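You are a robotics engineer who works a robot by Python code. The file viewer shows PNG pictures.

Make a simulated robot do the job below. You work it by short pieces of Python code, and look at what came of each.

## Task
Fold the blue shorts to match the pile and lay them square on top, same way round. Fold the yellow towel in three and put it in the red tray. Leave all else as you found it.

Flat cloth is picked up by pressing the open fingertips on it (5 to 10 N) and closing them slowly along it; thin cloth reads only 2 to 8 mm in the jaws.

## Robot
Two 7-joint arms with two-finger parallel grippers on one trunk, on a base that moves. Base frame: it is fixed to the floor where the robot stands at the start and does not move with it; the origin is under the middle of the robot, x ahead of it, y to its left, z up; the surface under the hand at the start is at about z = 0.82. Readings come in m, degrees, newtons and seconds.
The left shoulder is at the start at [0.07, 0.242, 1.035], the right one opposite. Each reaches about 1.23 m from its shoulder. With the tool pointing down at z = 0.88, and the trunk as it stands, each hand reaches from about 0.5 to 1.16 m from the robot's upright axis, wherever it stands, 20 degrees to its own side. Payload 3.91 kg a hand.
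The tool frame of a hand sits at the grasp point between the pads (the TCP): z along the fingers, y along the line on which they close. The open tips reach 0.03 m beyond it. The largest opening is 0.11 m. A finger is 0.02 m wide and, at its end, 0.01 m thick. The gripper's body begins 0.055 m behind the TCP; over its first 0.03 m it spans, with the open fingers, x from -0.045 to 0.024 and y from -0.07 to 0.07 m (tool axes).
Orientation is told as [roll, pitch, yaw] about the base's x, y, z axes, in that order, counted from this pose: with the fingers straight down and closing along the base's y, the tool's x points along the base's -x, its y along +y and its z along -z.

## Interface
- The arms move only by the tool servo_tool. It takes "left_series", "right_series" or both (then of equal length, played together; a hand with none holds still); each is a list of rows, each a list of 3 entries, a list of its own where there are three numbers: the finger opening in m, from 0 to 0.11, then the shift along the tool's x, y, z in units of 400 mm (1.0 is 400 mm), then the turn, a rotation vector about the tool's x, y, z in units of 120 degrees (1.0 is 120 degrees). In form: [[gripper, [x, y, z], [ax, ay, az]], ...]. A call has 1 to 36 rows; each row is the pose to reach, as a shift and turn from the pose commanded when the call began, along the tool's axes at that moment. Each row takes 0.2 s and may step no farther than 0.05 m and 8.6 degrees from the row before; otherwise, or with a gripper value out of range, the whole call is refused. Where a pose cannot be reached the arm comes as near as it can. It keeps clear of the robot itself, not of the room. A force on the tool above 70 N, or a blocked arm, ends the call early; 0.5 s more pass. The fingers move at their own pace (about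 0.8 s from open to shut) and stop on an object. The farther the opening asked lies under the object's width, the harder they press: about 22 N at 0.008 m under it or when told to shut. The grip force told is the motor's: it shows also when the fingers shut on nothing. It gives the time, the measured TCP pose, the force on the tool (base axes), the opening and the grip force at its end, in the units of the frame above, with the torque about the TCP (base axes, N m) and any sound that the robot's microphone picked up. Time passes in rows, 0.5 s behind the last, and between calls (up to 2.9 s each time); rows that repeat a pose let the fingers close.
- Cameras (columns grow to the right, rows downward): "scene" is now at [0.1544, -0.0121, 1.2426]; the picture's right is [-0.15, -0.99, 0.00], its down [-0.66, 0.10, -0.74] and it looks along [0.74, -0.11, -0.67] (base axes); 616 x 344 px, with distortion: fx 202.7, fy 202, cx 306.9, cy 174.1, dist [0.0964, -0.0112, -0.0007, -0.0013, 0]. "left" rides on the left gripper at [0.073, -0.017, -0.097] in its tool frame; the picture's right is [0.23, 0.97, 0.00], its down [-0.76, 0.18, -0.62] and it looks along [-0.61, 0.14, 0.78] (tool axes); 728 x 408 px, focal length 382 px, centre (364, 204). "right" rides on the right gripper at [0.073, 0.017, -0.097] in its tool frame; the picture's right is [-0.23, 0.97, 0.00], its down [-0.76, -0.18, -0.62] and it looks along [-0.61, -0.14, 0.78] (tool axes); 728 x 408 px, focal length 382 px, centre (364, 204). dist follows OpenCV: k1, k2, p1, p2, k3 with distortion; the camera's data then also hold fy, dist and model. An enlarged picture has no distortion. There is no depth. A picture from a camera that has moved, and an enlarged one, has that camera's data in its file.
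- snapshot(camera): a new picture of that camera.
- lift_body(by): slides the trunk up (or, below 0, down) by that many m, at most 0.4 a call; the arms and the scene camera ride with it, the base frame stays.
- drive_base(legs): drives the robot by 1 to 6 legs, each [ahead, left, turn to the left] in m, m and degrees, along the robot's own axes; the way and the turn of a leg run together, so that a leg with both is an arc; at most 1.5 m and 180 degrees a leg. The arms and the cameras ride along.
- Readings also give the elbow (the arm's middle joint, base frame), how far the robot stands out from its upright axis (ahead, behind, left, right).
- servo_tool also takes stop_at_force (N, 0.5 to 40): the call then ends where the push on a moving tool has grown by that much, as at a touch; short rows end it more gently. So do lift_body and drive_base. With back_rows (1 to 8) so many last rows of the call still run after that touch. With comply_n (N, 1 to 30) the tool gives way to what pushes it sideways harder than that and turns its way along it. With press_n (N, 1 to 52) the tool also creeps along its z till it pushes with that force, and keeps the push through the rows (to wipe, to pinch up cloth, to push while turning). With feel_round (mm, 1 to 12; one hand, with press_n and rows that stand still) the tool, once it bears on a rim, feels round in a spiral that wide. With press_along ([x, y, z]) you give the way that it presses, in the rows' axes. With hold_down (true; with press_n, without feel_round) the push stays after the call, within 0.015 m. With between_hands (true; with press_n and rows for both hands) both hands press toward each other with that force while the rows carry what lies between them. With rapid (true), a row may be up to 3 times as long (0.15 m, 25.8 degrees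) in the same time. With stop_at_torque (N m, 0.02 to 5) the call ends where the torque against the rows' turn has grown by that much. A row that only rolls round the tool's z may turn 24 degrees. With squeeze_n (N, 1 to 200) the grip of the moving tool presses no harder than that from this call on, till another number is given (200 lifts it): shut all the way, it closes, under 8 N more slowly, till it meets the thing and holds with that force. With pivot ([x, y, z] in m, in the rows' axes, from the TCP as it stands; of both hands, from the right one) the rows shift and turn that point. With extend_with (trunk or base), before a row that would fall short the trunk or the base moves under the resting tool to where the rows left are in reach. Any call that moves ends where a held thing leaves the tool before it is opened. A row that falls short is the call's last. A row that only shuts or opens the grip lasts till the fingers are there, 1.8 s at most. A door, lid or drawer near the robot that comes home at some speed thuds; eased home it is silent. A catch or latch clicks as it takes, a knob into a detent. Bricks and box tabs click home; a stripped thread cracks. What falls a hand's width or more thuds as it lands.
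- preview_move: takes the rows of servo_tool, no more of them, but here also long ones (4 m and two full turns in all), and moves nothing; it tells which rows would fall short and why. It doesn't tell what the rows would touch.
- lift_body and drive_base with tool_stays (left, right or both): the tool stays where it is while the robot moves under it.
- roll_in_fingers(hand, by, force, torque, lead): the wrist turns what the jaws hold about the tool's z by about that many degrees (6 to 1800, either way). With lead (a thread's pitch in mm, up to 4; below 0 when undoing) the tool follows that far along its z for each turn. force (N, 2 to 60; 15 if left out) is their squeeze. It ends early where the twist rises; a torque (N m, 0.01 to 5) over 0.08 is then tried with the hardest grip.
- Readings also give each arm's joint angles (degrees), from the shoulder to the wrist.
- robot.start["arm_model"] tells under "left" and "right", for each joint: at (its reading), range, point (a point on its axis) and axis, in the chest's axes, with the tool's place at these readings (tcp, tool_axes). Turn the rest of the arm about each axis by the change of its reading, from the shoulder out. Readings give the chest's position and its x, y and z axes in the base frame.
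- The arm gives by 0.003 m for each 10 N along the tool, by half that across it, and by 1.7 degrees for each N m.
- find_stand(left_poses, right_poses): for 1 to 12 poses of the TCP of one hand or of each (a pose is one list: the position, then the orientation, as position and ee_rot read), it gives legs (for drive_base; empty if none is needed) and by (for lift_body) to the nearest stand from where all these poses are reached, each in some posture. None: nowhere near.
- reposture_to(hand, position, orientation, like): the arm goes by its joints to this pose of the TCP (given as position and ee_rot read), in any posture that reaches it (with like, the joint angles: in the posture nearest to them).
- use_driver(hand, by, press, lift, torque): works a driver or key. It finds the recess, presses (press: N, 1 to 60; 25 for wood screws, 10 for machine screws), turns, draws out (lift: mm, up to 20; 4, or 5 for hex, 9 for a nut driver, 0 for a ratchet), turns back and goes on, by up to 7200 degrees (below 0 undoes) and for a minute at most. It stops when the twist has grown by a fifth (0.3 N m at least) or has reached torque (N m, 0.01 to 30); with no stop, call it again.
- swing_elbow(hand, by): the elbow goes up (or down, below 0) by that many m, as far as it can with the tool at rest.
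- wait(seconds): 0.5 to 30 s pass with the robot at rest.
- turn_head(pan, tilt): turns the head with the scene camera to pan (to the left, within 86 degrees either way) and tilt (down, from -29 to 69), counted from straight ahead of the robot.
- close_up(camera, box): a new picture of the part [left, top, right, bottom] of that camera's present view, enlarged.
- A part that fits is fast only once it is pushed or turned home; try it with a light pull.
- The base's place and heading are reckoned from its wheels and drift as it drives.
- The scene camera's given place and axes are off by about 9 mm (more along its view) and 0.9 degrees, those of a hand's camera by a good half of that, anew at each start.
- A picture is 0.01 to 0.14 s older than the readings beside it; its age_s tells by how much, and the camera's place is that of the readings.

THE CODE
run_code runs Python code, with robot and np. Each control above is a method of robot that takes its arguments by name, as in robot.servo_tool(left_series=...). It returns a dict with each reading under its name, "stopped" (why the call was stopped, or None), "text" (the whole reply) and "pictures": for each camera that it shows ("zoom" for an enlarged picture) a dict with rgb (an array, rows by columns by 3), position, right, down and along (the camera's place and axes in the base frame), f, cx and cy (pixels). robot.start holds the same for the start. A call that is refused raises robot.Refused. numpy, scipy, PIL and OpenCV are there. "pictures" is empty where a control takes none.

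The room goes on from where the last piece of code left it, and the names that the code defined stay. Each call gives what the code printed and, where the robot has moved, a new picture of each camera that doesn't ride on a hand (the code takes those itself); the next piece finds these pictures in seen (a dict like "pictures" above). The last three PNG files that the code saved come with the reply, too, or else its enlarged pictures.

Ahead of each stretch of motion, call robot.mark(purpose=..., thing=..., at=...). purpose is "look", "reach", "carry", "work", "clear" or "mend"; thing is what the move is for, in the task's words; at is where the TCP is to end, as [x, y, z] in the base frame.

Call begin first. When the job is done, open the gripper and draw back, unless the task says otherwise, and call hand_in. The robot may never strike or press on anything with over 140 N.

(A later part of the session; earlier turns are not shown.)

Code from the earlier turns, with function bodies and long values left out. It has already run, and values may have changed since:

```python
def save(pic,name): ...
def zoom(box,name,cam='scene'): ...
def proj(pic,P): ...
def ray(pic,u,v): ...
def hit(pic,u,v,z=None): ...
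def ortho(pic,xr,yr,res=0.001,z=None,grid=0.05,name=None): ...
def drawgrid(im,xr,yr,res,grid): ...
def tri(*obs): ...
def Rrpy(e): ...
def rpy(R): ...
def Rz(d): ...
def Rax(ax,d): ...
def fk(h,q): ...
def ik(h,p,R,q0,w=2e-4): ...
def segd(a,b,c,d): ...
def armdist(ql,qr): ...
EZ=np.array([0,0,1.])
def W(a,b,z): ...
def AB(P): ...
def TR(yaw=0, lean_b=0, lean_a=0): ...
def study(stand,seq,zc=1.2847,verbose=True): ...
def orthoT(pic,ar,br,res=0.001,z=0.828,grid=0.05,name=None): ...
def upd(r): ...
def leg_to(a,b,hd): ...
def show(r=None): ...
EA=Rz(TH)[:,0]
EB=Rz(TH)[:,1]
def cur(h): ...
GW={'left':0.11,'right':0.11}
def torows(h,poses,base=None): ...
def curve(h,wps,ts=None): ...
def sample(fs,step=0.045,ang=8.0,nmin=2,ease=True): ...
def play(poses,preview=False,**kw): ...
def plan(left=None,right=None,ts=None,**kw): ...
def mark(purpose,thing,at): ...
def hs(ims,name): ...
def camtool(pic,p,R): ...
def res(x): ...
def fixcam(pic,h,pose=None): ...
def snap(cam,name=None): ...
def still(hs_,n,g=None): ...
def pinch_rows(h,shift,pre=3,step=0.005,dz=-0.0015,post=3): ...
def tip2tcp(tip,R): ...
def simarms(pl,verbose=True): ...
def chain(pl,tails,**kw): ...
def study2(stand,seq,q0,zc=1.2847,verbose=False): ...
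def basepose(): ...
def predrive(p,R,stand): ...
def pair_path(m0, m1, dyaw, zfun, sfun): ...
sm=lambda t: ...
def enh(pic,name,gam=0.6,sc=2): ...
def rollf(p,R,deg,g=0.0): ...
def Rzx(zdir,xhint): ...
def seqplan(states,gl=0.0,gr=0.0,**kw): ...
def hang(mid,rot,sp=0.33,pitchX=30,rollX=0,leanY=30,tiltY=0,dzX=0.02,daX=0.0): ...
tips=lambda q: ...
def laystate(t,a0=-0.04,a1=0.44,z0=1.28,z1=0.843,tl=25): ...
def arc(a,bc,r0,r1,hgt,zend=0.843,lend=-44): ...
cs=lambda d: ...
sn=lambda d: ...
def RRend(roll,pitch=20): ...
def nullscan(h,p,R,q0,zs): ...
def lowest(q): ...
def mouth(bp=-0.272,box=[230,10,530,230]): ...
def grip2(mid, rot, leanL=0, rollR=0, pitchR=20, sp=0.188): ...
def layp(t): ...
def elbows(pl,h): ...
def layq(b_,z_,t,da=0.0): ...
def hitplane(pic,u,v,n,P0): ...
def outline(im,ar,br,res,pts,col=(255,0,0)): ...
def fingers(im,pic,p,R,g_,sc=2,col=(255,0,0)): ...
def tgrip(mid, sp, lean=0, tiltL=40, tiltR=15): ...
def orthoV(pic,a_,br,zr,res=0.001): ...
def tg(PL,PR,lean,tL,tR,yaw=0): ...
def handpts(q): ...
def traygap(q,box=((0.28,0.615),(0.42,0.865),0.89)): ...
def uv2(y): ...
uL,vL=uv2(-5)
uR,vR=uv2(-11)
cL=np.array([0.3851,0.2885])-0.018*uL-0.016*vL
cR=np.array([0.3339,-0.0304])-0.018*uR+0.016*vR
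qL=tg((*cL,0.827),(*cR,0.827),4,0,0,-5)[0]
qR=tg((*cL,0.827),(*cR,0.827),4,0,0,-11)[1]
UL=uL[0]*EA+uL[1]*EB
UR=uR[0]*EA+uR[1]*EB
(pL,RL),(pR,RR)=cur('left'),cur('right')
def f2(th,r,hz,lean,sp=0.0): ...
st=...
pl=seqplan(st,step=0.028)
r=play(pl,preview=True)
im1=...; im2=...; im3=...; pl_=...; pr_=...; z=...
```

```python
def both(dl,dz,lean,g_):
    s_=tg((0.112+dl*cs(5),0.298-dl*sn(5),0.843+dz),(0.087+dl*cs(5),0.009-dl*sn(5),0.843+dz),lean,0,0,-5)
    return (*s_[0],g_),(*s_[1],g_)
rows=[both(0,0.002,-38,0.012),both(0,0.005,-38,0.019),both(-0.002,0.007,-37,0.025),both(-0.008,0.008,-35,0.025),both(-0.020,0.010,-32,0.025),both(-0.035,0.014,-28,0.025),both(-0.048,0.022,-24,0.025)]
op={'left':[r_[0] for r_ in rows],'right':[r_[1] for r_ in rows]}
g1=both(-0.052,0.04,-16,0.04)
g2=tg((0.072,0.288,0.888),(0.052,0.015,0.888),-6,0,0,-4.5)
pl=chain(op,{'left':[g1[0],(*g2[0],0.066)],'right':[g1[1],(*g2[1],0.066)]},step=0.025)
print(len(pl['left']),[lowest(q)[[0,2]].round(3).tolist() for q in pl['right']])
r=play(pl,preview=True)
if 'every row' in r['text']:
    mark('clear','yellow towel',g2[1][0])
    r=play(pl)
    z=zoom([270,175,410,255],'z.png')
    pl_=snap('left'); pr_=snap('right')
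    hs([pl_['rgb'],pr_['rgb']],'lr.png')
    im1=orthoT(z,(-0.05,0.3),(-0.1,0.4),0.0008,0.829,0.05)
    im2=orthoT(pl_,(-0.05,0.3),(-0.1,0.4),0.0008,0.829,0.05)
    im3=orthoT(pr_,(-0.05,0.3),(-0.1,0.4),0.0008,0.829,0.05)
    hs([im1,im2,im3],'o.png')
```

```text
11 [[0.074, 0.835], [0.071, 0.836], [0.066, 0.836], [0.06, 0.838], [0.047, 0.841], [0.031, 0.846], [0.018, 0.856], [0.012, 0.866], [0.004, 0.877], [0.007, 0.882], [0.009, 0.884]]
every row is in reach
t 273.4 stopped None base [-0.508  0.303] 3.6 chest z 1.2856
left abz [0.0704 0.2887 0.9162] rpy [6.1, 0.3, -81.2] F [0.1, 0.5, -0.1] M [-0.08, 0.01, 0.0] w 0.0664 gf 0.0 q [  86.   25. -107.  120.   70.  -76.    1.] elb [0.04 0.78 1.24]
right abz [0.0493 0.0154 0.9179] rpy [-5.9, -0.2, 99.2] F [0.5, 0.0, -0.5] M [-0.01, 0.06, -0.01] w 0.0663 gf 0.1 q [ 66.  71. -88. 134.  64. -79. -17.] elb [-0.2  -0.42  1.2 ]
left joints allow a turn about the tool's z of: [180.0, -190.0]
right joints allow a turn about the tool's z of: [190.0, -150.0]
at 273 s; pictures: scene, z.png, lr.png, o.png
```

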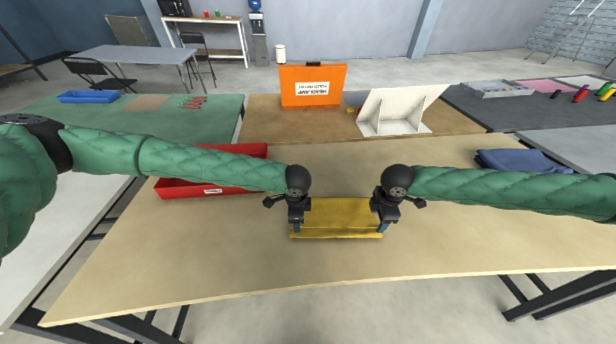

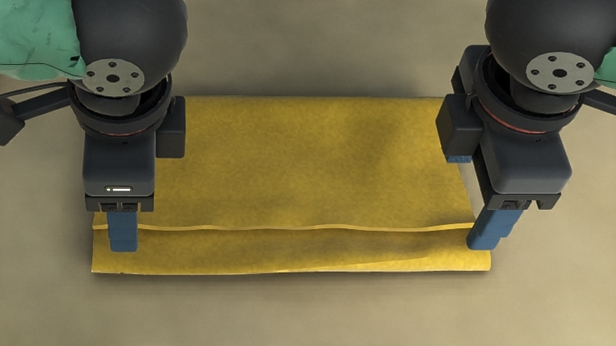

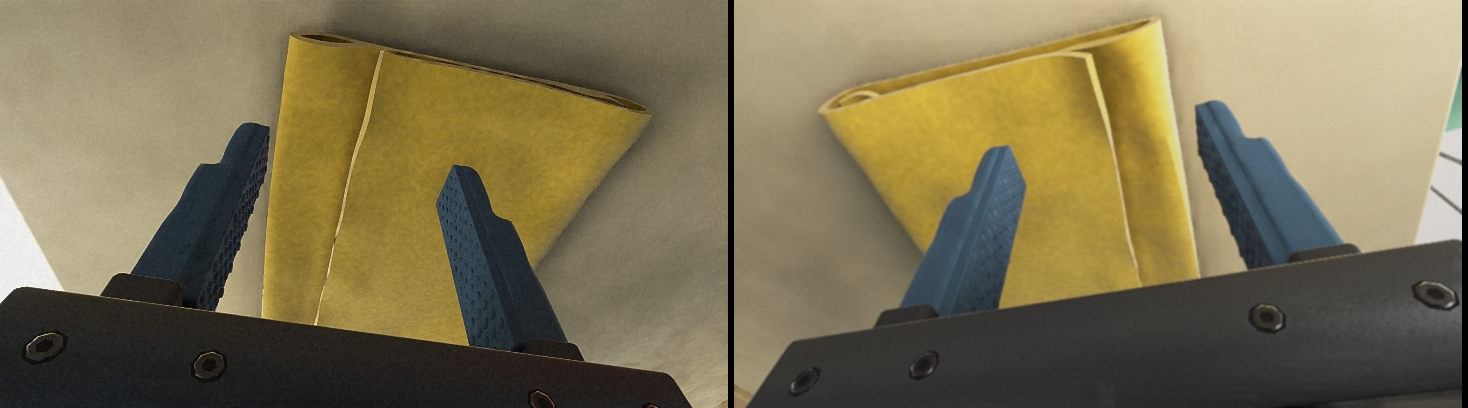

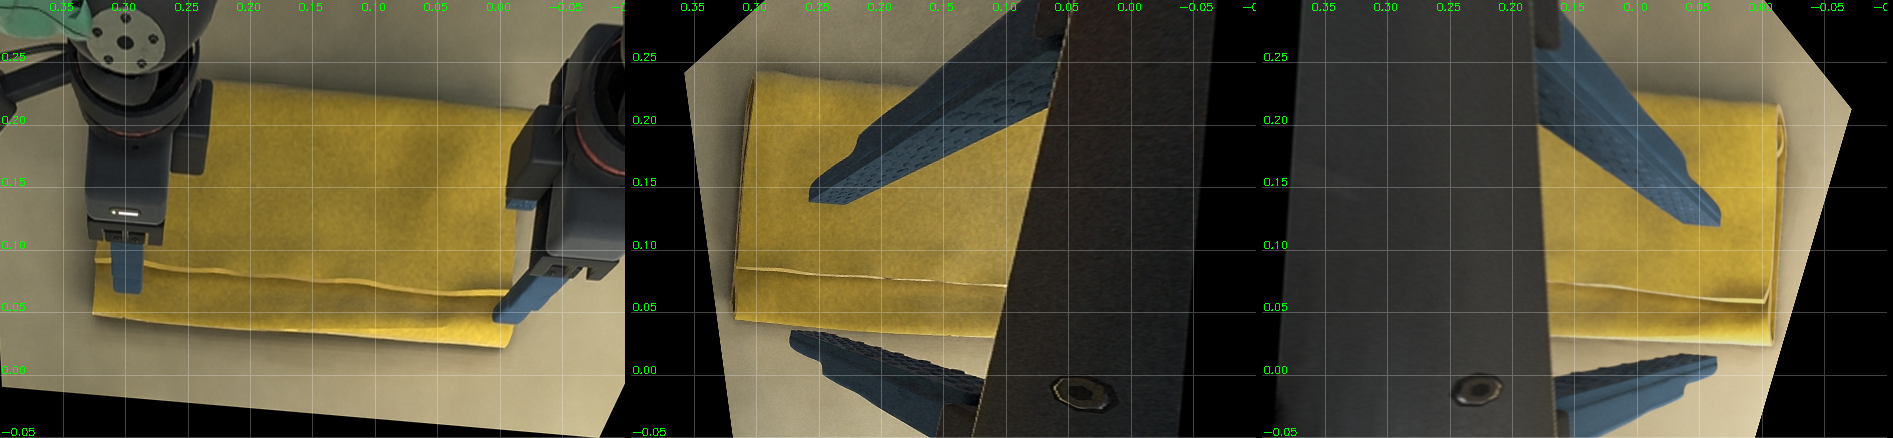

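```python
g=tg((0.082,0.290,0.836),(0.063,0.020,0.836),-4,0,0,-4.5)
mark('reach','yellow towel',g[1][0])
play(plan(left=[(*g[0],0.048)],right=[(*g[1],0.047)],step=0.022))
U5=Rax(EZ,-4.5)@EA
def pinch2(h,shift,pre=6,post=3):
    p,R=cur(h); w=GW[h]; ws=list(np.linspace(w,0.012,8))[1:]
    out=[(p,R,w)]*pre+[(p+shift*(i+1)/7,R,x) for i,x in enumerate(ws)]
    return out+[(p+shift,R,0.0)]*post
mark('work','yellow towel',g[1][0]+0.016*U5)
play({h:pinch2(h,0.016*U5) for h in ('left','right')},press_n=7)
z=zoom([270,175,410,255],'z.png')
pl_=snap('left'); pr_=snap('right')
hs([pl_['rgb'],pr_['rgb']],'lr.png')
zl=zoom([250,60,470,200],'zl.png',cam='left'); zr=zoom([250,50,470,190],'zr.png',cam='right')
hs([zl['rgb'],zr['rgb']],'lrz.png')
save(z,'z.png')
```

```text
t 275.2 stopped None base [-0.508  0.303] 3.6 chest z 1.2857
left abz [0.0798 0.2901 0.8668] rpy [3.6, 0.0, -81.1] F [0.4, 0.2, -0.4] M [-0.04, 0.05, 0.01] w 0.0479 gf 0.2 q [  83.   24. -109.  116.   70.  -74.   -2.] elb [0.04 0.77 1.21]
right abz [0.0608 0.0202 0.8653] rpy [-4.2, 0.2, 98.7] F [0.5, 0.0, 0.4] M [0.0, 0.03, -0.01] w 0.0471 gf 0.1 q [ 64.  68. -90. 129.  62. -76. -17.] elb [-0.18 -0.41  1.18]
left joints allow a turn about the tool's z of: [170.0, -200.0]
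right joints allow a turn about the tool's z of: [190.0, -160.0]
t 279.0 stopped None base [-0.508  0.303] 3.6 chest z 1.2858
left abz [0.0959 0.288  0.8588] rpy [3.7, -0.3, -80.8] F [-1.5, 0.4, 7.8] M [-0.09, -0.01, 0.03] w 0.0085 gf 12.6 q [  82.   24. -108.  114.   70.  -73.   -3.] elb [0.04 0.77 1.2 ]
right abz [0.0776 0.019  0.8611] rpy [-4.4, 0.0, 99.1] F [1.5, 0.7, 8.2] M [0.01, -0.05, 0.0] w 0.0088 gf 22.3 q [ 64.  67. -90. 127.  63. -76. -19.] elb [-0.18 -0.4   1.18]
left joints allow a turn about the tool's z of: [170.0, -200.0]
right joints allow a turn about the tool's z of: [190.0, -150.0]
at 279 s; pictures: scene, zr.png, lrz.png, z.png
```

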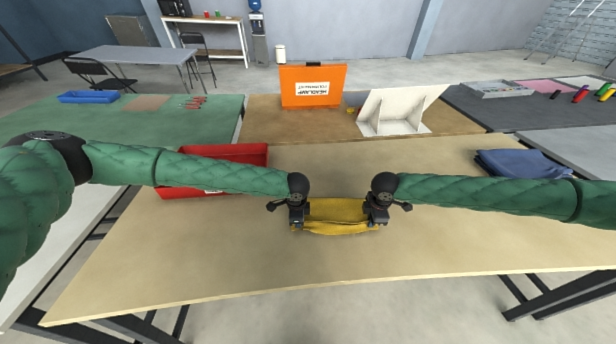

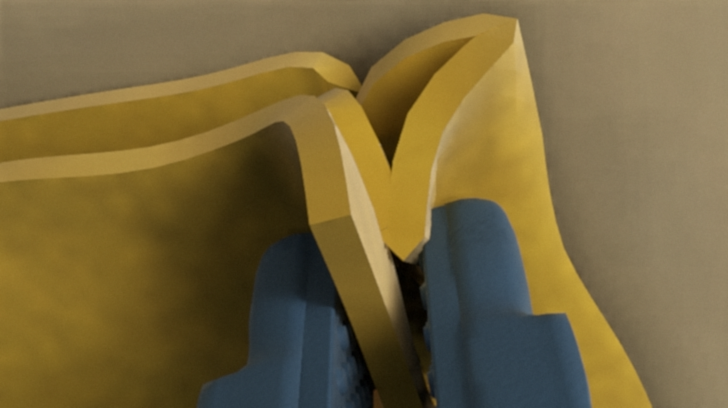

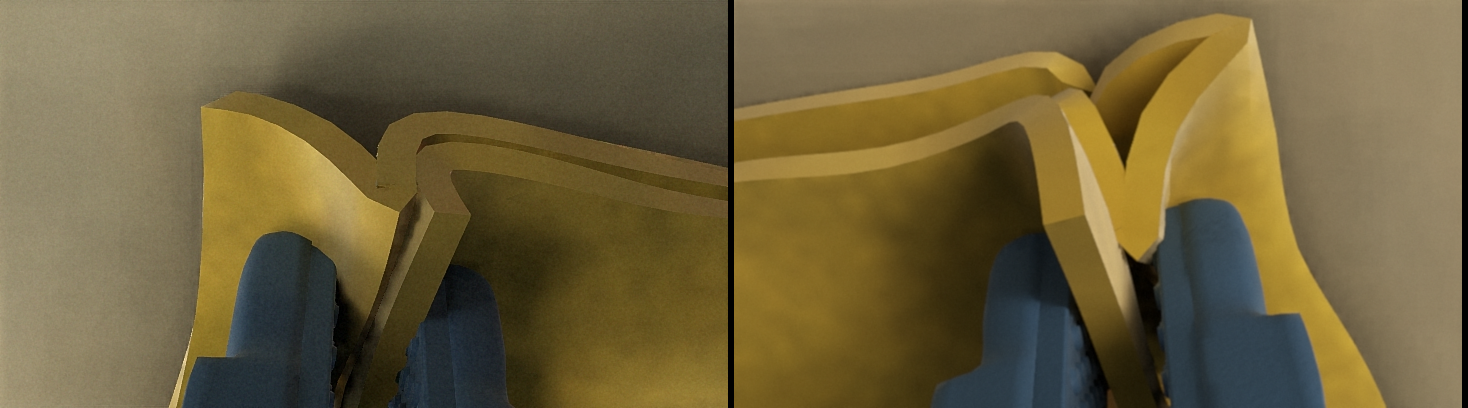

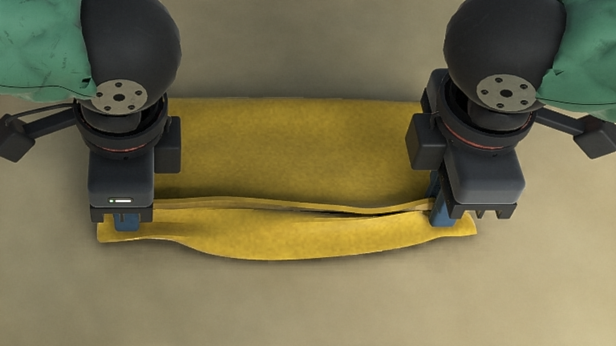

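```python
tL=AB(tips(cur('left'))); tR=AB(tips(cur('right'))); print(tL,tR,np.linalg.norm(tL-tR))
def tc(a,b,z,lean,yaw,sp=0.271):
    v=np.array([-sn(yaw),cs(yaw)])*sp/2
    return tg((a+v[0],b+v[1],z),(a-v[0],b-v[1],z),lean,0,0,yaw)
st=[tc(0.093,0.153,0.86,-5,-4),tc(0.125,0.152,0.93,-6,-4),tc(0.185,0.155,0.995,-8,-3),tc(0.235,0.19,1.07,-10,-2),tc(0.26,0.24,1.11,-10,0)]
pl=seqplan(st,step=0.035); print(len(pl['left']))
r=play(pl,preview=True)
if 'every row' in r['text']:
    mark('carry','yellow towel',st[-1][1][0])
    play(pl)
    sc=snap('scene')
    zt=zoom([140,130,300,220],'zt.png')
    z=zoom([235,105,395,195],'z.png')
    pl_=snap('left'); pr_=snap('right')
    hs([pl_['rgb'],pr_['rgb']],'lr.png')
```

```text
[0.09781641 0.28771838 0.82886294] [0.07991613 0.01881604 0.83118842] 0.2695075115483886
12
every row is in reach
t 282.4 stopped None base [-0.508  0.303] 3.6 chest z 1.2861
left abz [0.2545 0.3757 1.1372] rpy [10.0, 0.2, -76.9] F [0.1, 0.0, -1.2] M [-0.08, 0.02, -0.03] w 0.0075 gf 10.6 q [ 99.  32. -96. 106.  87. -83. -19.] elb [0.   0.83 1.36]
right abz [0.2559 0.1053 1.1357] rpy [-9.5, 0.3, 103.0] F [0.2, 0.4, -0.6] M [0.02, 0.08, -0.05] w 0.0076 gf 20.5 q [ 84.  53. -78. 113.  81. -94. -27.] elb [-0.04 -0.32  1.26]
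left joints allow a turn about the tool's z of: [150.0, -190.0]
right joints allow a turn about the tool's z of: [200.0, -140.0]
at 283 s; pictures: scene, zt.png, z.png, lr.png
```

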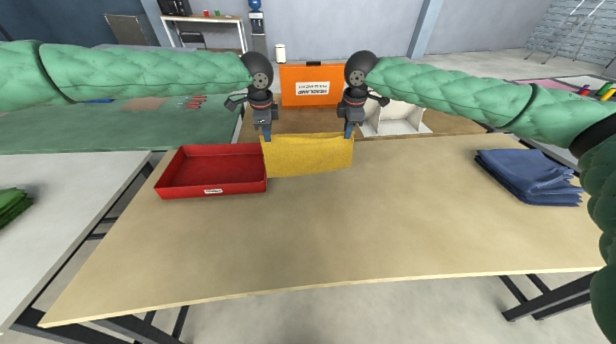

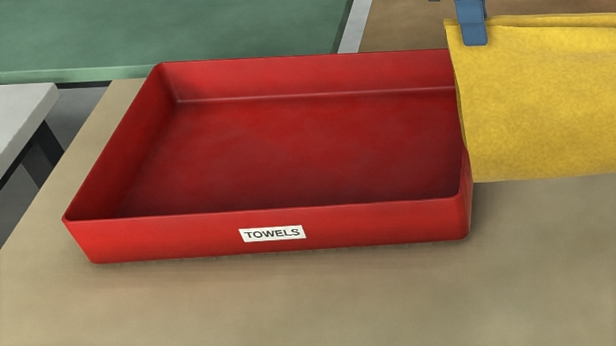

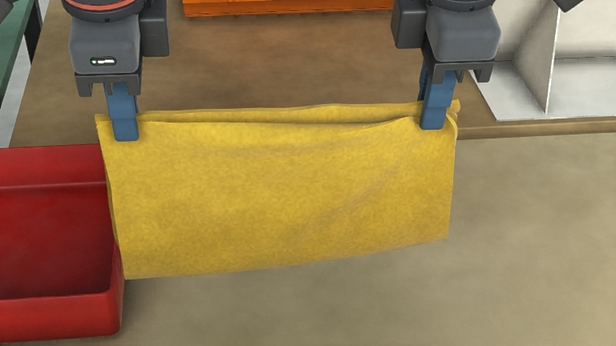

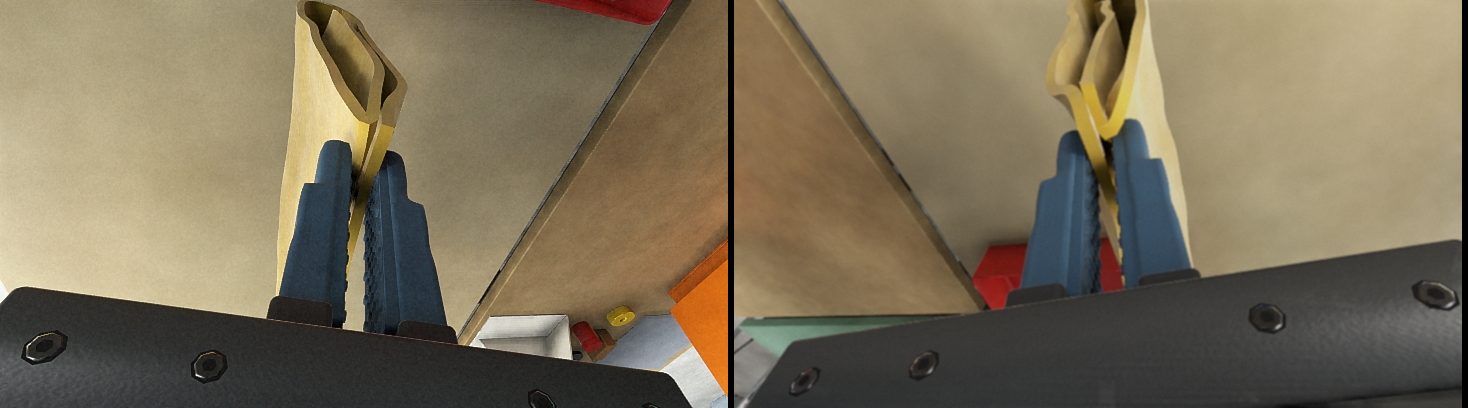

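```python
for n,(u,v) in dict(NL=(63,218),FL=(158,63),NR=(460,197),FRish=(445,49)).items(): print('rim',n,AB(hit(zt,u,v,0.888)).round(3))
for n,(u,v) in dict(NLb=(92,263),NRb=(467,238),FLin=(180,101),Fin=(450,88)).items(): print('base',n,AB(hit(zt,u,v,0.822)).round(3))
def hitA(pic,u,v,a):
    P0=hit(pic,u,v,0.82); C=np.array(pic['position']); t=(a-AB(C)[0])/(AB(P0)[0]-AB(C)[0]); return AB(C+t*(P0-C))
for n,(u,v) in dict(BL=(125,278),BM=(290,265),BR=(449,237),TL=(97,116),TR=(457,101),tipL=(127,141),tipR=(433,129),f1mid=(280,124)).items(): print(n,hitA(z,u,v,0.262).round(3))
zl=zoom([220,0,480,200],'zl.png',cam='left'); zr=zoom([240,0,500,200],'zr.png',cam='right')
hs([zl['rgb'],zr['rgb']],'lrz.png')
print(AB(tips(cur('left'))),AB(tips(cur('right'))))
```

```text
rim NL [0.294 0.855 0.888]
rim FL [0.592 0.859 0.888]
rim NR [0.291 0.429 0.888]
rim FRish [0.593 0.471 0.888]
base NLb [0.287 0.851 0.822]
base NRb [0.29  0.43  0.822]
base FLin [0.593 0.855 0.822]
base Fin [0.592 0.474 0.822]
BL [0.262 0.406 0.936]
BM [0.262 0.233 0.941]
BR [0.262 0.066 0.967]
TL [0.262 0.405 1.13 ]
TR [0.262 0.083 1.129]
tipL [0.262 0.383 1.103]
tipR [0.262 0.101 1.1  ]
f1mid [0.262 0.244 1.113]
[0.25966098 0.37581649 1.10765595] [0.26083436 0.10510041 1.10611184]
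at 284 s; pictures: zl.png, zr.png, lrz.png
```

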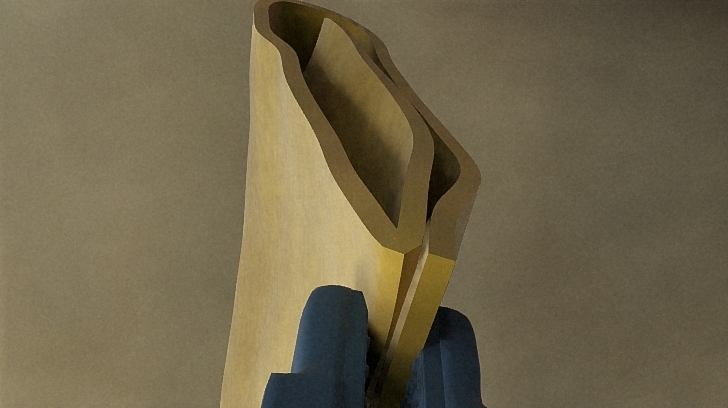

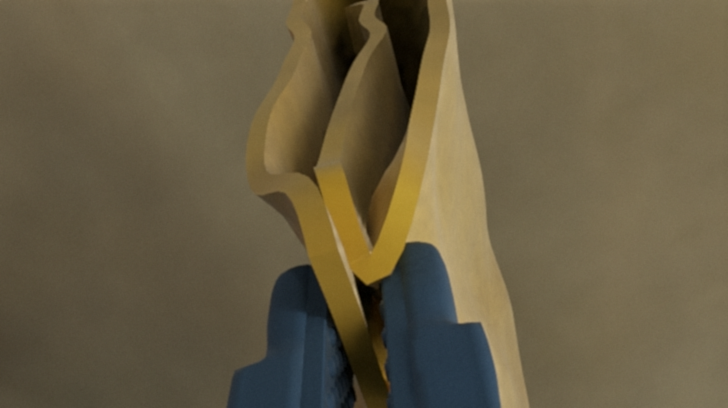

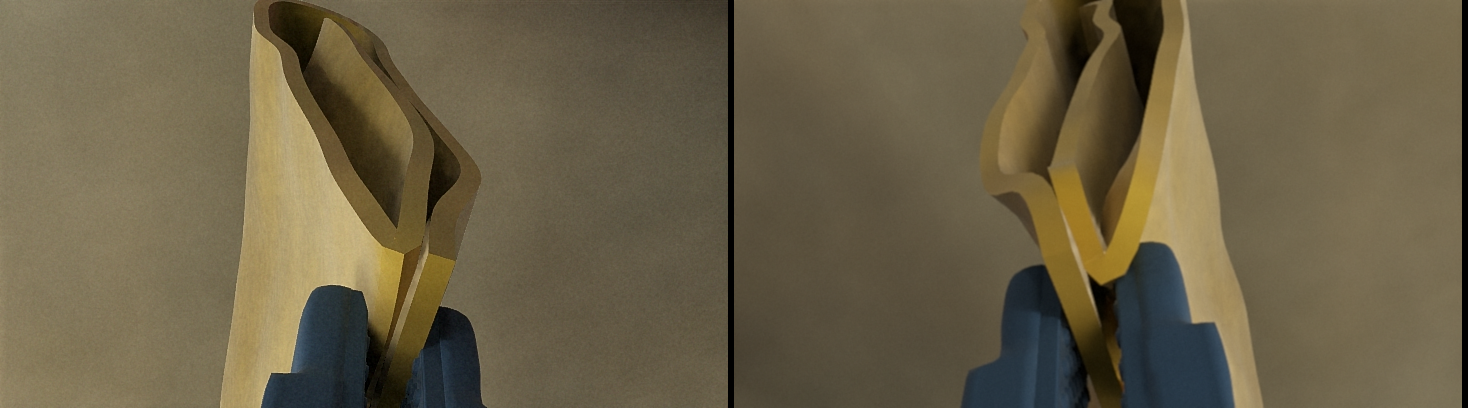

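```python
BC=0.641
stA=[tc(0.37,0.42,1.115,-13,0),tc(0.50,0.60,1.11,-16,0),tc(0.542,BC,1.085,-17,0),tc(0.548,BC,1.005,-17,0)]
plA=seqplan(stA,step=0.04)
stB=[tc(0.525,BC,0.985,-18,0),tc(0.48,BC,0.955,-19,0),tc(0.43,BC,0.905,-17,0),tc(0.392,BC,0.862,-14,0),tc(0.375,BC,0.843,-12,0)]
plB=chain(plA,{'left':[(*s_[0],0.0) for s_ in stB],'right':[(*s_[1],0.0) for s_ in stB]},step=0.025)
print(len(plA['left']),len(plB['left']))
r=play(plB,preview=True)
simarms(plB)
def rimgap(q):
    P=handpts(q); a0,a1,b0,b1,zr=0.285,0.598,0.428,0.859,0.889; best=9
    for (A0,A1,B0,B1) in ((a0,a0+0.008,b0,b1),(a1-0.008,a1,b0,b1),(a0,a1,b0,b0+0.008),(a0,a1,b1-0.008,b1)):
        da=np.maximum(np.maximum(A0-P[:,0],P[:,0]-A1),0); db=np.maximum(np.maximum(B0-P[:,1],P[:,1]-B1),0); dz=np.maximum(P[:,2]-zr,0)
        best=min(best,np.sqrt(da**2+db**2+dz**2).min())
    return round(float(best),3)
print([rimgap(q) for q in plB['left'][-8:]],[rimgap(q) for q in plB['right'][-8:]])
print(elbows(plB,'left')[[-12,-1]],elbows(plB,'right')[[-12,-1]])
```

```text
16 27
every row is in reach
err 0.0 dist [0.27 0.27 0.27 0.27 0.27 0.27 0.27 0.27 0.27 0.27 0.27 0.27 0.27 0.27
 0.27 0.27 0.27 0.27 0.27 0.27 0.27 0.27 0.27 0.27 0.27 0.27 0.27] [  81.   50. -101.   80.   81.  -61.  -60.] [ 73.   7. -90.  69.  64. -78. -22.]
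[0.09, 0.079, 0.07, 0.065, 0.064, 0.043, 0.029, 0.023] [0.086, 0.075, 0.066, 0.06, 0.059, 0.043, 0.029, 0.023]
[[-0.01  0.86  1.27]
 [-0.11  0.96  1.22]] [[0.11 0.18 1.23]
 [0.1  0.07 1.13]]
at 284 s; pictures: scene
```

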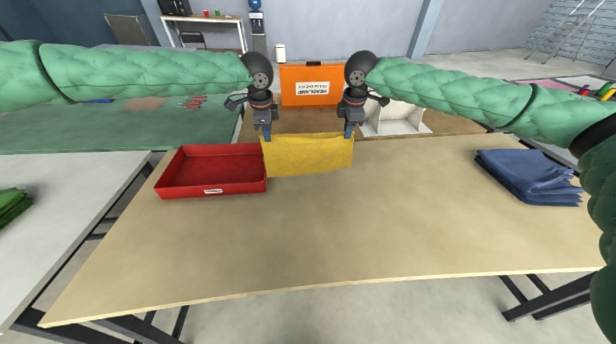

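```python
mark('carry','yellow towel',stA[-1][1][0])
play(plA)
zt=zoom([140,100,300,210],'zt.png')
pl_=snap('left'); pr_=snap('right')
hs([pl_['rgb'],pr_['rgb']],'lr.png')
im2=orthoT(pl_,(0.2,0.7),(0.35,0.95),0.001,0.826,0.05)
im3=orthoT(pr_,(0.2,0.7),(0.35,0.95),0.001,0.826,0.05)
hs([im2,im3],'o.png')
```

```text
t 288.1 stopped None base [-0.508  0.303] 3.6 chest z 1.2837
left abz [0.5381 0.7774 1.0324] rpy [17.2, -0.3, -76.5] F [0.3, 0.7, -0.6] M [-0.12, 0.09, -0.02] w 0.0075 gf 10.4 q [ 89.  38. -96.  58.  88. -67. -72.] elb [-0.02  0.88  1.28]
right abz [0.5386 0.5089 1.0341] rpy [-17.2, 0.1, 103.7] F [0.7, 0.0, -1.1] M [0.01, 0.13, -0.01] w 0.0074 gf 20.6 q [ 84.  -2. -83.  44.  68. -78. -40.] elb [0.11 0.15 1.23]
left joints allow a turn about the tool's z of: [90.0, -240.0]
right joints allow a turn about the tool's z of: [220.0, -130.0]
at 289 s; pictures: scene, zt.png, lr.png, o.png
```

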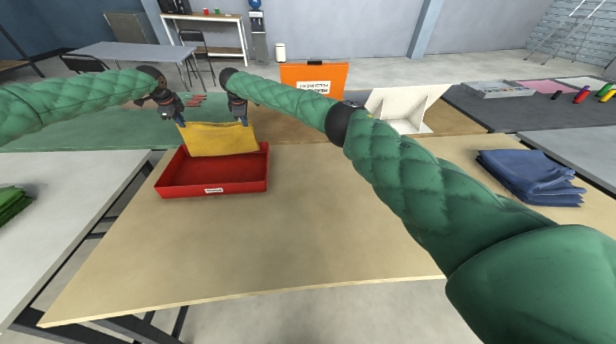

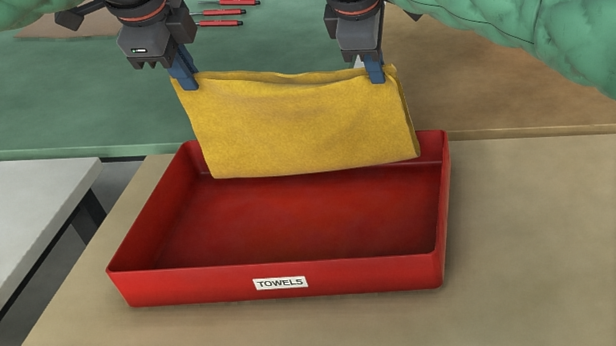

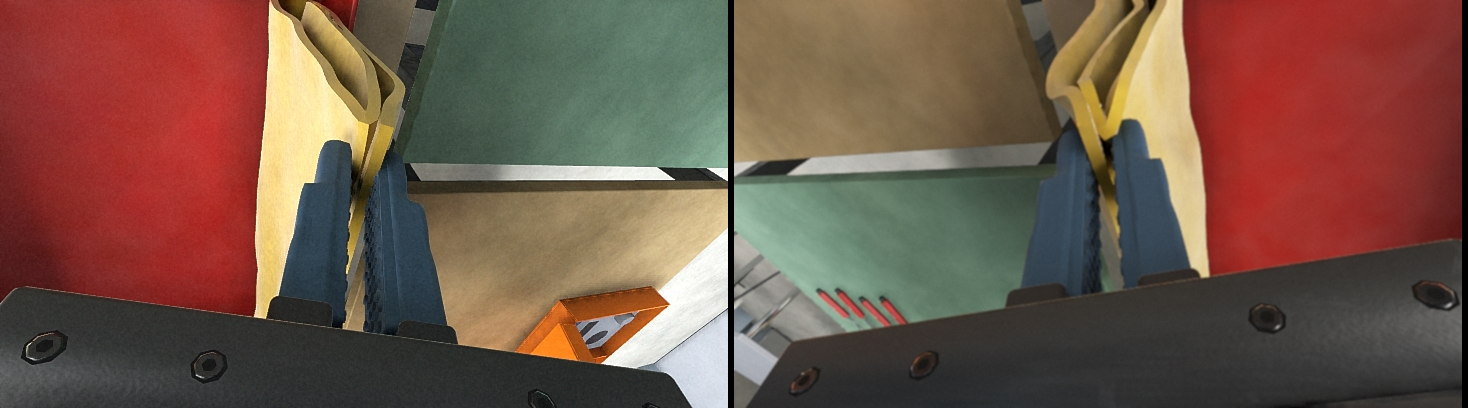

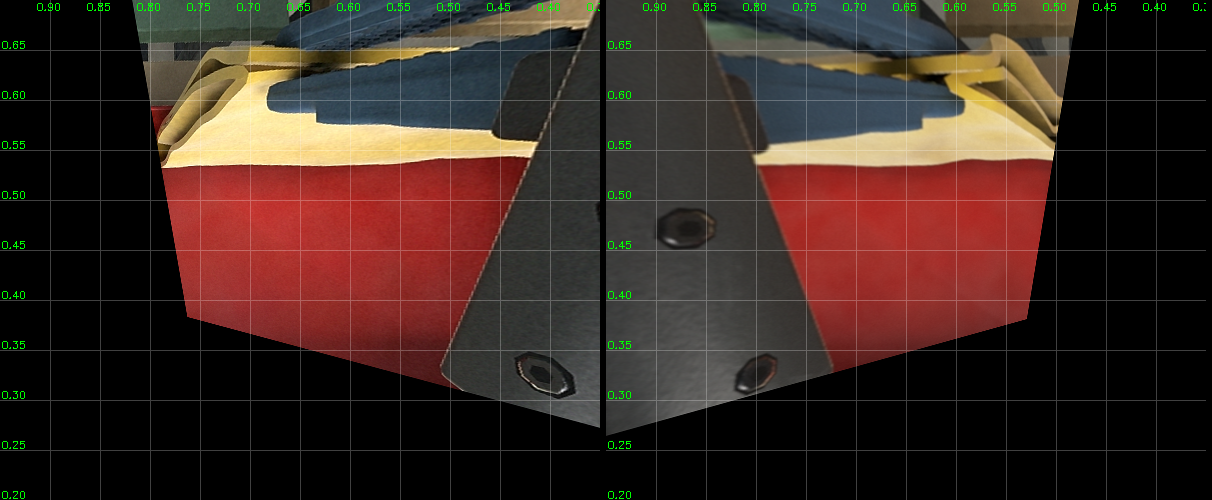

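```python
E={n:hitA(zt,u,v,0.548) for n,(u,v) in dict(BL=(213,178),BR=(420,155),TL=(171,77),TR=(394,66)).items()}
for n in E: print(n,E[n].round(3))
mid=(E['BL'][1]+E['BR'][1]+E['TL'][1]+E['TR'][1])/4; print('mid',mid)
if abs(mid-0.643)<0.02:
    pl=seqplan(stB,step=0.022)
    mark('carry','yellow towel',stB[-1][1][0])
    play(pl)
    zt=zoom([140,115,300,215],'zt.png')
    pl_=snap('left'); pr_=snap('right')
    hs([pl_['rgb'],pr_['rgb']],'lr.png')
    im1=orthoT(zt,(0.2,0.7),(0.35,0.95),0.001,0.832,0.05)
    im2=orthoT(pl_,(0.2,0.7),(0.35,0.95),0.001,0.832,0.05)
    im3=orthoT(pr_,(0.2,0.7),(0.35,0.95),0.001,0.832,0.05)
    hs([im1,im2,im3],'o.png')
```

```text
BL [0.548 0.816 0.843]
BR [0.548 0.474 0.871]
TL [0.548 0.81  1.027]
TR [0.548 0.489 1.032]
mid 0.6473429149037575
t 291.8 stopped None base [-0.508  0.303] 3.6 chest z 1.2849
left abz [0.3679 0.7759 0.8738] rpy [12.0, -0.1, -76.4] F [0.6, 0.2, 0.0] M [-0.11, -0.04, 0.0] w 0.0073 gf 10.1 q [  82.   51. -101.   83.   80.  -61.  -58.] elb [-0.12  0.97  1.23]
right abz [0.3682 0.5051 0.8731] rpy [-12.2, -0.3, 103.3] F [0.6, 1.1, 0.4] M [0.02, -0.05, -0.01] w 0.0073 gf 20.2 q [ 74.   9. -90.  72.  64. -78. -20.] elb [0.1  0.05 1.14]
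left joints allow a turn about the tool's z of: [110.0, -230.0]
right joints allow a turn about the tool's z of: [230.0, -150.0]
at 292 s; pictures: scene, zt.png, lr.png, o.png
```

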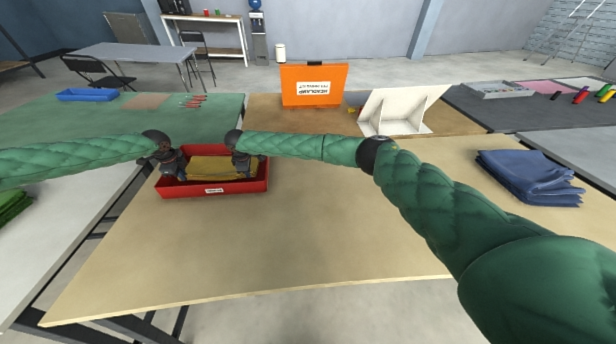

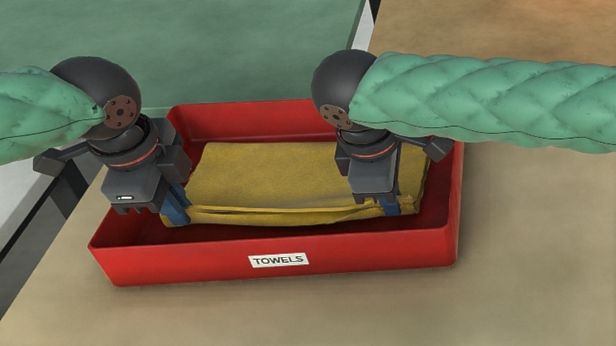

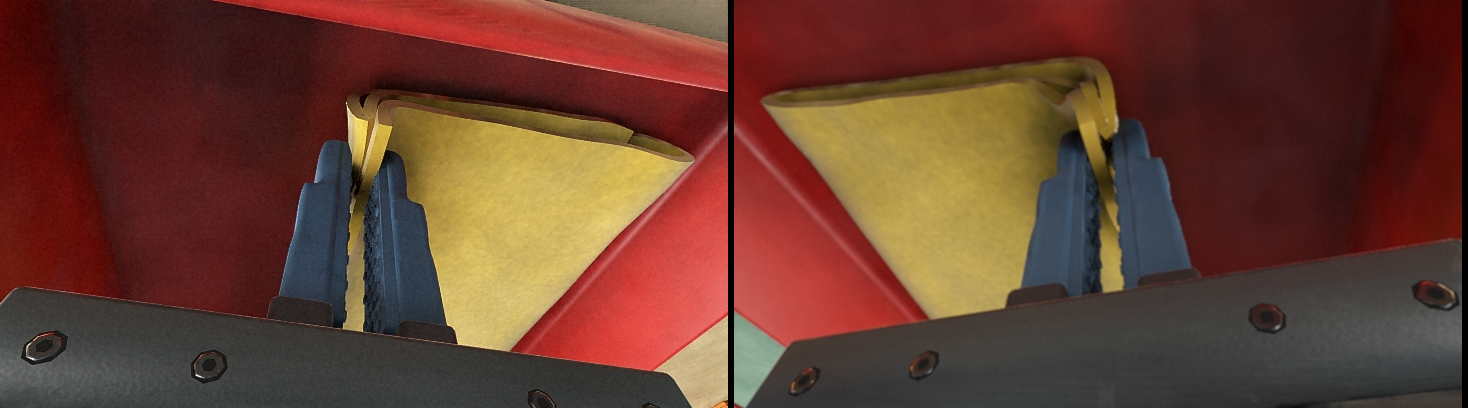

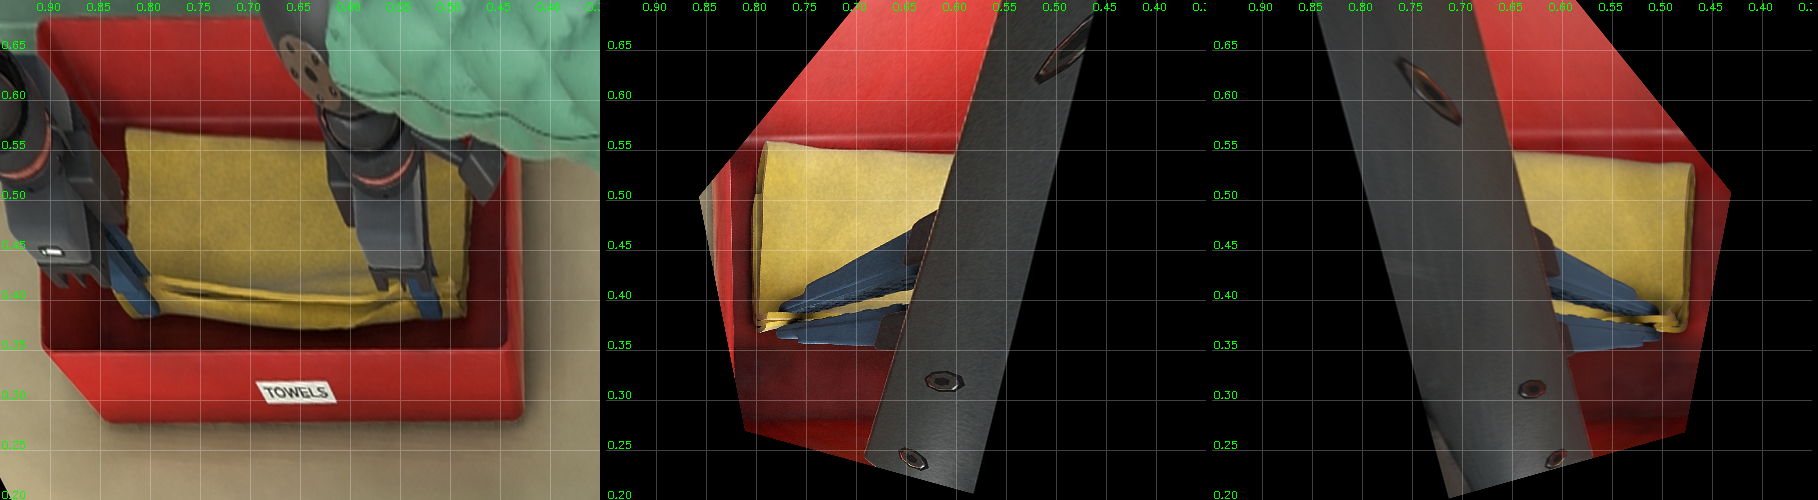

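```python
def rel(da,dz,lean,g_):
    s_=tc(0.375+da,BC,0.843+dz,lean,0); return (*s_[0],g_),(*s_[1],g_)
rows=[rel(-0.003,0,-12,0.014),rel(-0.007,0,-11,0.022),rel(-0.012,0.001,-10,0.028),rel(-0.020,0.004,-8,0.028),rel(-0.028,0.011,-6,0.028),rel(-0.032,0.026,-5,0.028),rel(-0.032,0.055,-5,0.03),rel(-0.032,0.085,-5,0.035),rel(-0.032,0.10,-5,0.04)]
pl={'left':[r_[0] for r_ in rows],'right':[r_[1] for r_ in rows]}
print([rimgap(q) for q in pl['left']],[lowest(q)[[0,2]].round(3).tolist() for q in pl['right']])
r=play(pl,preview=True)
if 'every row' in r['text']:
    mark('clear','yellow towel',pl['right'][-1][0])
    play(pl)
    zt=zoom([140,115,300,215],'zt.png')
    pl_=snap('left'); pr_=snap('right')
    hs([pl_['rgb'],pr_['rgb']],'lr.png')
    im1=orthoT(zt,(0.2,0.7),(0.35,0.95),0.001,0.832,0.05)
    im2=orthoT(pl_,(0.2,0.7),(0.35,0.95),0.001,0.832,0.05)
    im3=orthoT(pr_,(0.2,0.7),(0.35,0.95),0.001,0.832,0.05)
    hs([im1,im2,im3],'o.png')
```

```text
[0.023, 0.024, 0.027, 0.034, 0.03, 0.026, 0.026, 0.043, 0.055] [[0.355, 0.839], [0.347, 0.839], [0.339, 0.84], [0.331, 0.844], [0.323, 0.851], [0.319, 0.867], [0.318, 0.896], [0.316, 0.926], [0.313, 0.94]]
every row is in reach
t 294.2 stopped None base [-0.508  0.303] 3.6 chest z 1.286
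left abz [0.3406 0.7761 0.9726] rpy [4.9, 0.3, -76.4] F [0.3, 0.1, -0.6] M [-0.01, 0.04, 0.01] w 0.0403 gf 0.2 q [  89.   54. -100.   88.   86.  -74.  -59.] elb [-0.13  0.98  1.27]
right abz [0.3413 0.507  0.9725] rpy [-4.9, 0.2, 103.6] F [0.2, 0.1, -0.2] M [-0.02, 0.02, -0.01] w 0.0398 gf 0.0 q [ 78.  10. -85.  77.  73. -88. -20.] elb [0.11 0.05 1.18]
left joints allow a turn about the tool's z of: [110.0, -230.0]
right joints allow a turn about the tool's z of: [220.0, -150.0]
at 294 s; pictures: scene, zt.png, lr.png, o.png
```

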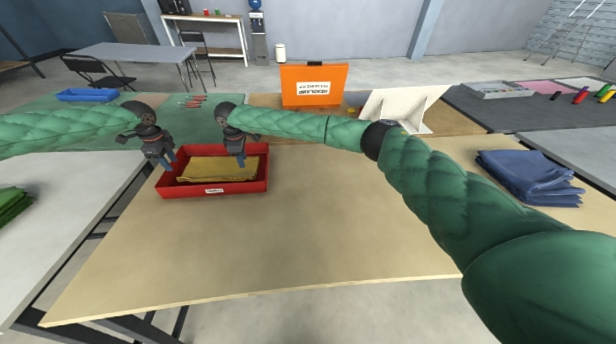

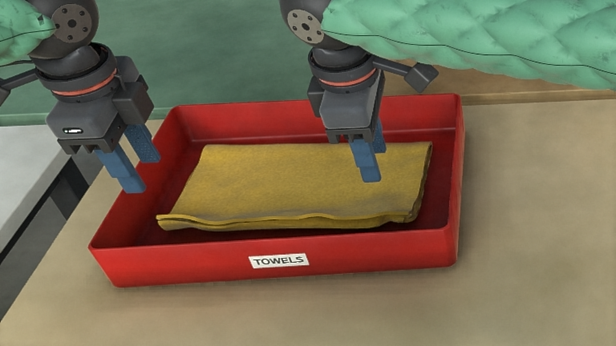

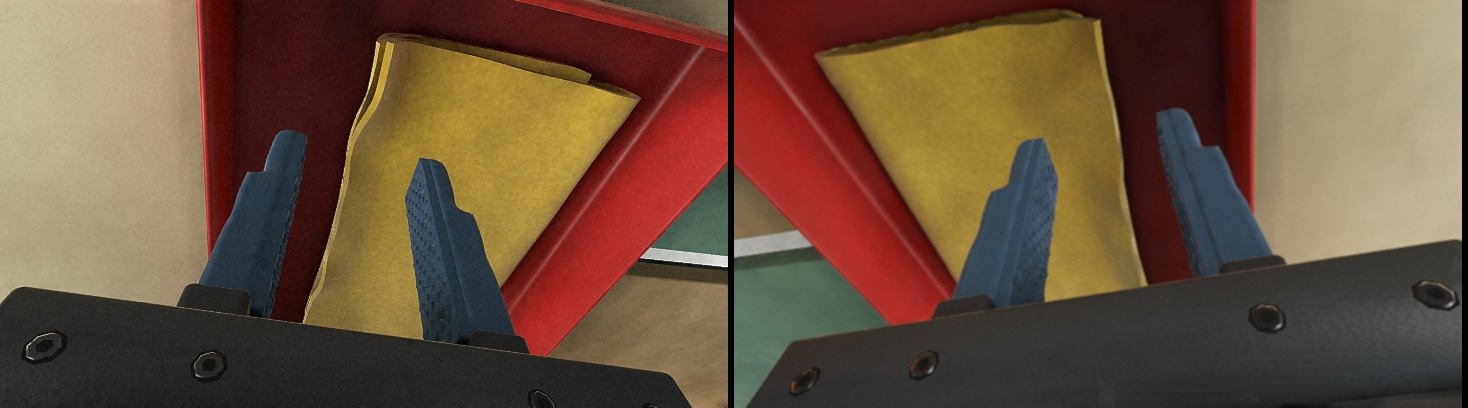

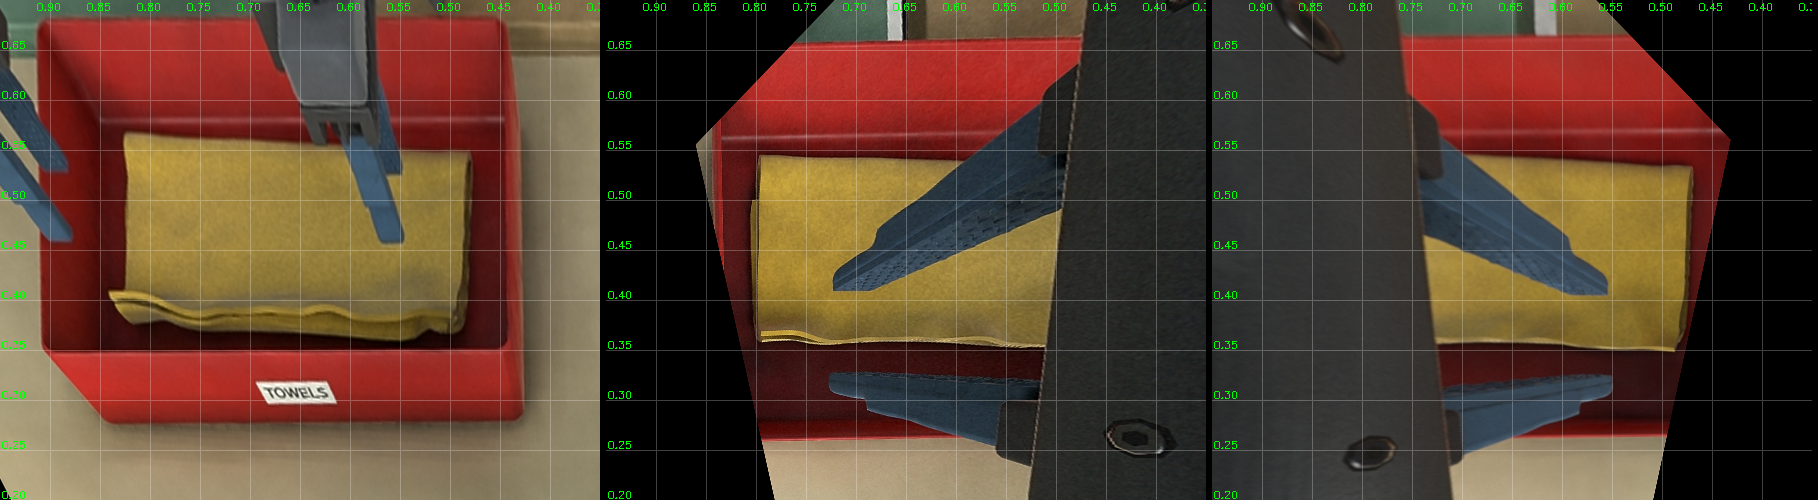

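```python
z1=zoom([170,160,220,190],'z1.png'); z2=zoom([215,158,265,188],'z2.png')
hs([z1['rgb'],z2['rgb']],'zz.png')
zl=zoom([320,10,520,150],'zl.png',cam='left'); zr=zoom([220,0,420,130],'zr.png',cam='right')
hs([zl['rgb'],zr['rgb']],'lrz.png')
hs([z1['rgb'],z2['rgb']],'zz.png')
```

```text
at 294 s; pictures: zr.png, lrz.png, zz.png
```

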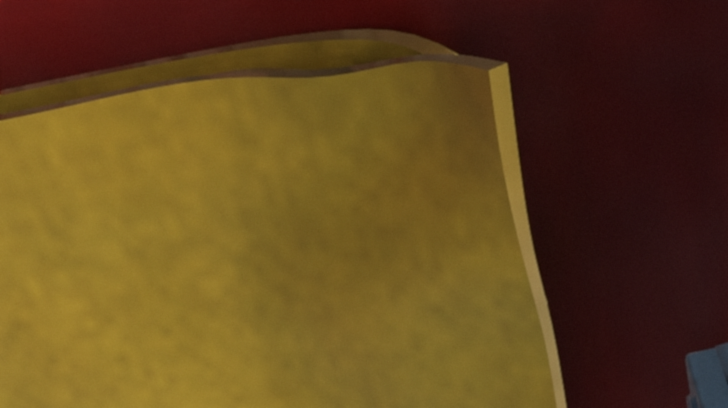

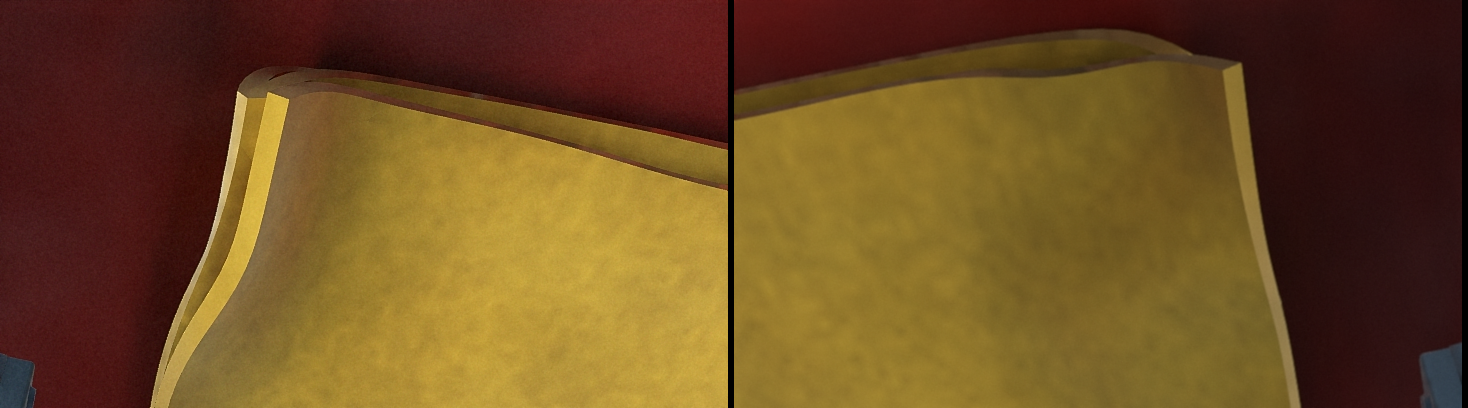

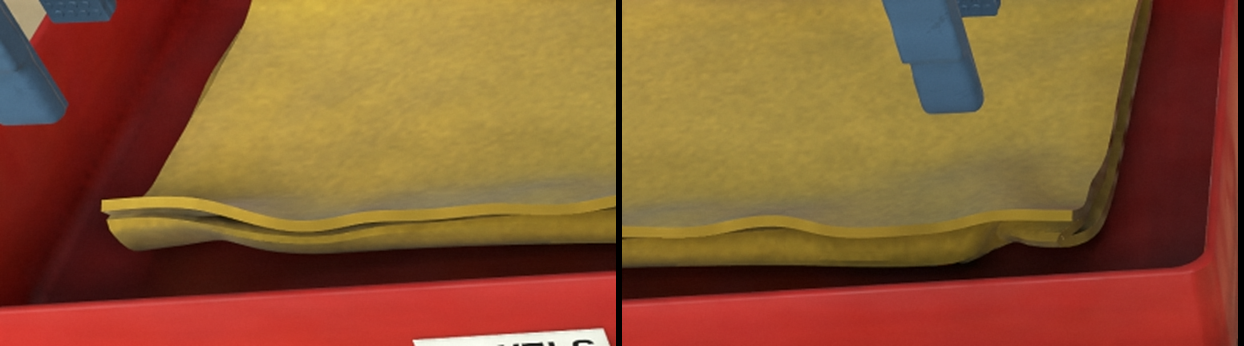

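```python
zl2=fixcam(zl,'left'); zr2=fixcam(zr,'right')
for n,o in dict(L=((zl2,278,96),(z1,102,202)),R=((zr2,498,66),(z2,1072-622,212))).items():
    P,e=tri(*o); print(n,AB(P).round(3),e)
P,e=tri((pl_,640,97),(zt,203,146)); print('farL',AB(P).round(3),e)
P,e=tri((pr_,815-734,55),(zt,430,143)); print('farR',AB(P).round(3),e)
```

```text
L [0.358 0.806 0.875] [0.0002 0.0002]
R [0.345 0.484 0.869] [0.0037 0.0037]
farL [0.518 0.804 0.862] [0.0022 0.0022]
farR [0.501 0.469 0.865] [0.004 0.004]
at 294 s; pictures: none, as the robot has not moved
```

```python
e1=tg((0.31,0.776,1.02),(0.31,0.46,1.02),-6,0,0,0)
e2=tg((0.20,0.76,1.12),(0.20,0.16,1.12),-8,0,0,0)
pl=plan(left=[(*e1[0],0.06),(*e2[0],0.08)],right=[(*e1[1],0.06),(*e2[1],0.08)],ts=[0,0.3,1],step=0.042)
r=play(pl,preview=True)
if 'every row' in r['text']:
    mark('clear','yellow towel',e2[1][0])
    play(pl)
    sc=snap('scene')
    zt=zoom([150,135,280,208],'zt.png')
    zp=zoom([462,135,600,215],'zp.png')
```

```text
every row is in reach
t 297.9 stopped None base [-0.508  0.303] 3.6 chest z 1.2841
left abz [0.1951 0.7598 1.1499] rpy [7.7, 0.0, -76.8] F [0.1, 0.1, -0.4] M [-0.01, 0.01, 0.02] w 0.0783 gf 0.1 q [100.  68. -96. 111.  90. -86. -50.] elb [-0.25  1.05  1.32]
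right abz [0.1946 0.1565 1.1502] rpy [-8.0, 0.0, 103.4] F [0.3, 0.3, -0.1] M [-0.06, 0.04, -0.02] w 0.0798 gf 0.0 q [ 85.  50. -76. 119.  83. -97. -19.] elb [-0.03 -0.3   1.26]
left joints allow a turn about the tool's z of: [120.0, -220.0]
right joints allow a turn about the tool's z of: [190.0, -150.0]
at 298 s; pictures: scene, zt.png, zp.png
```

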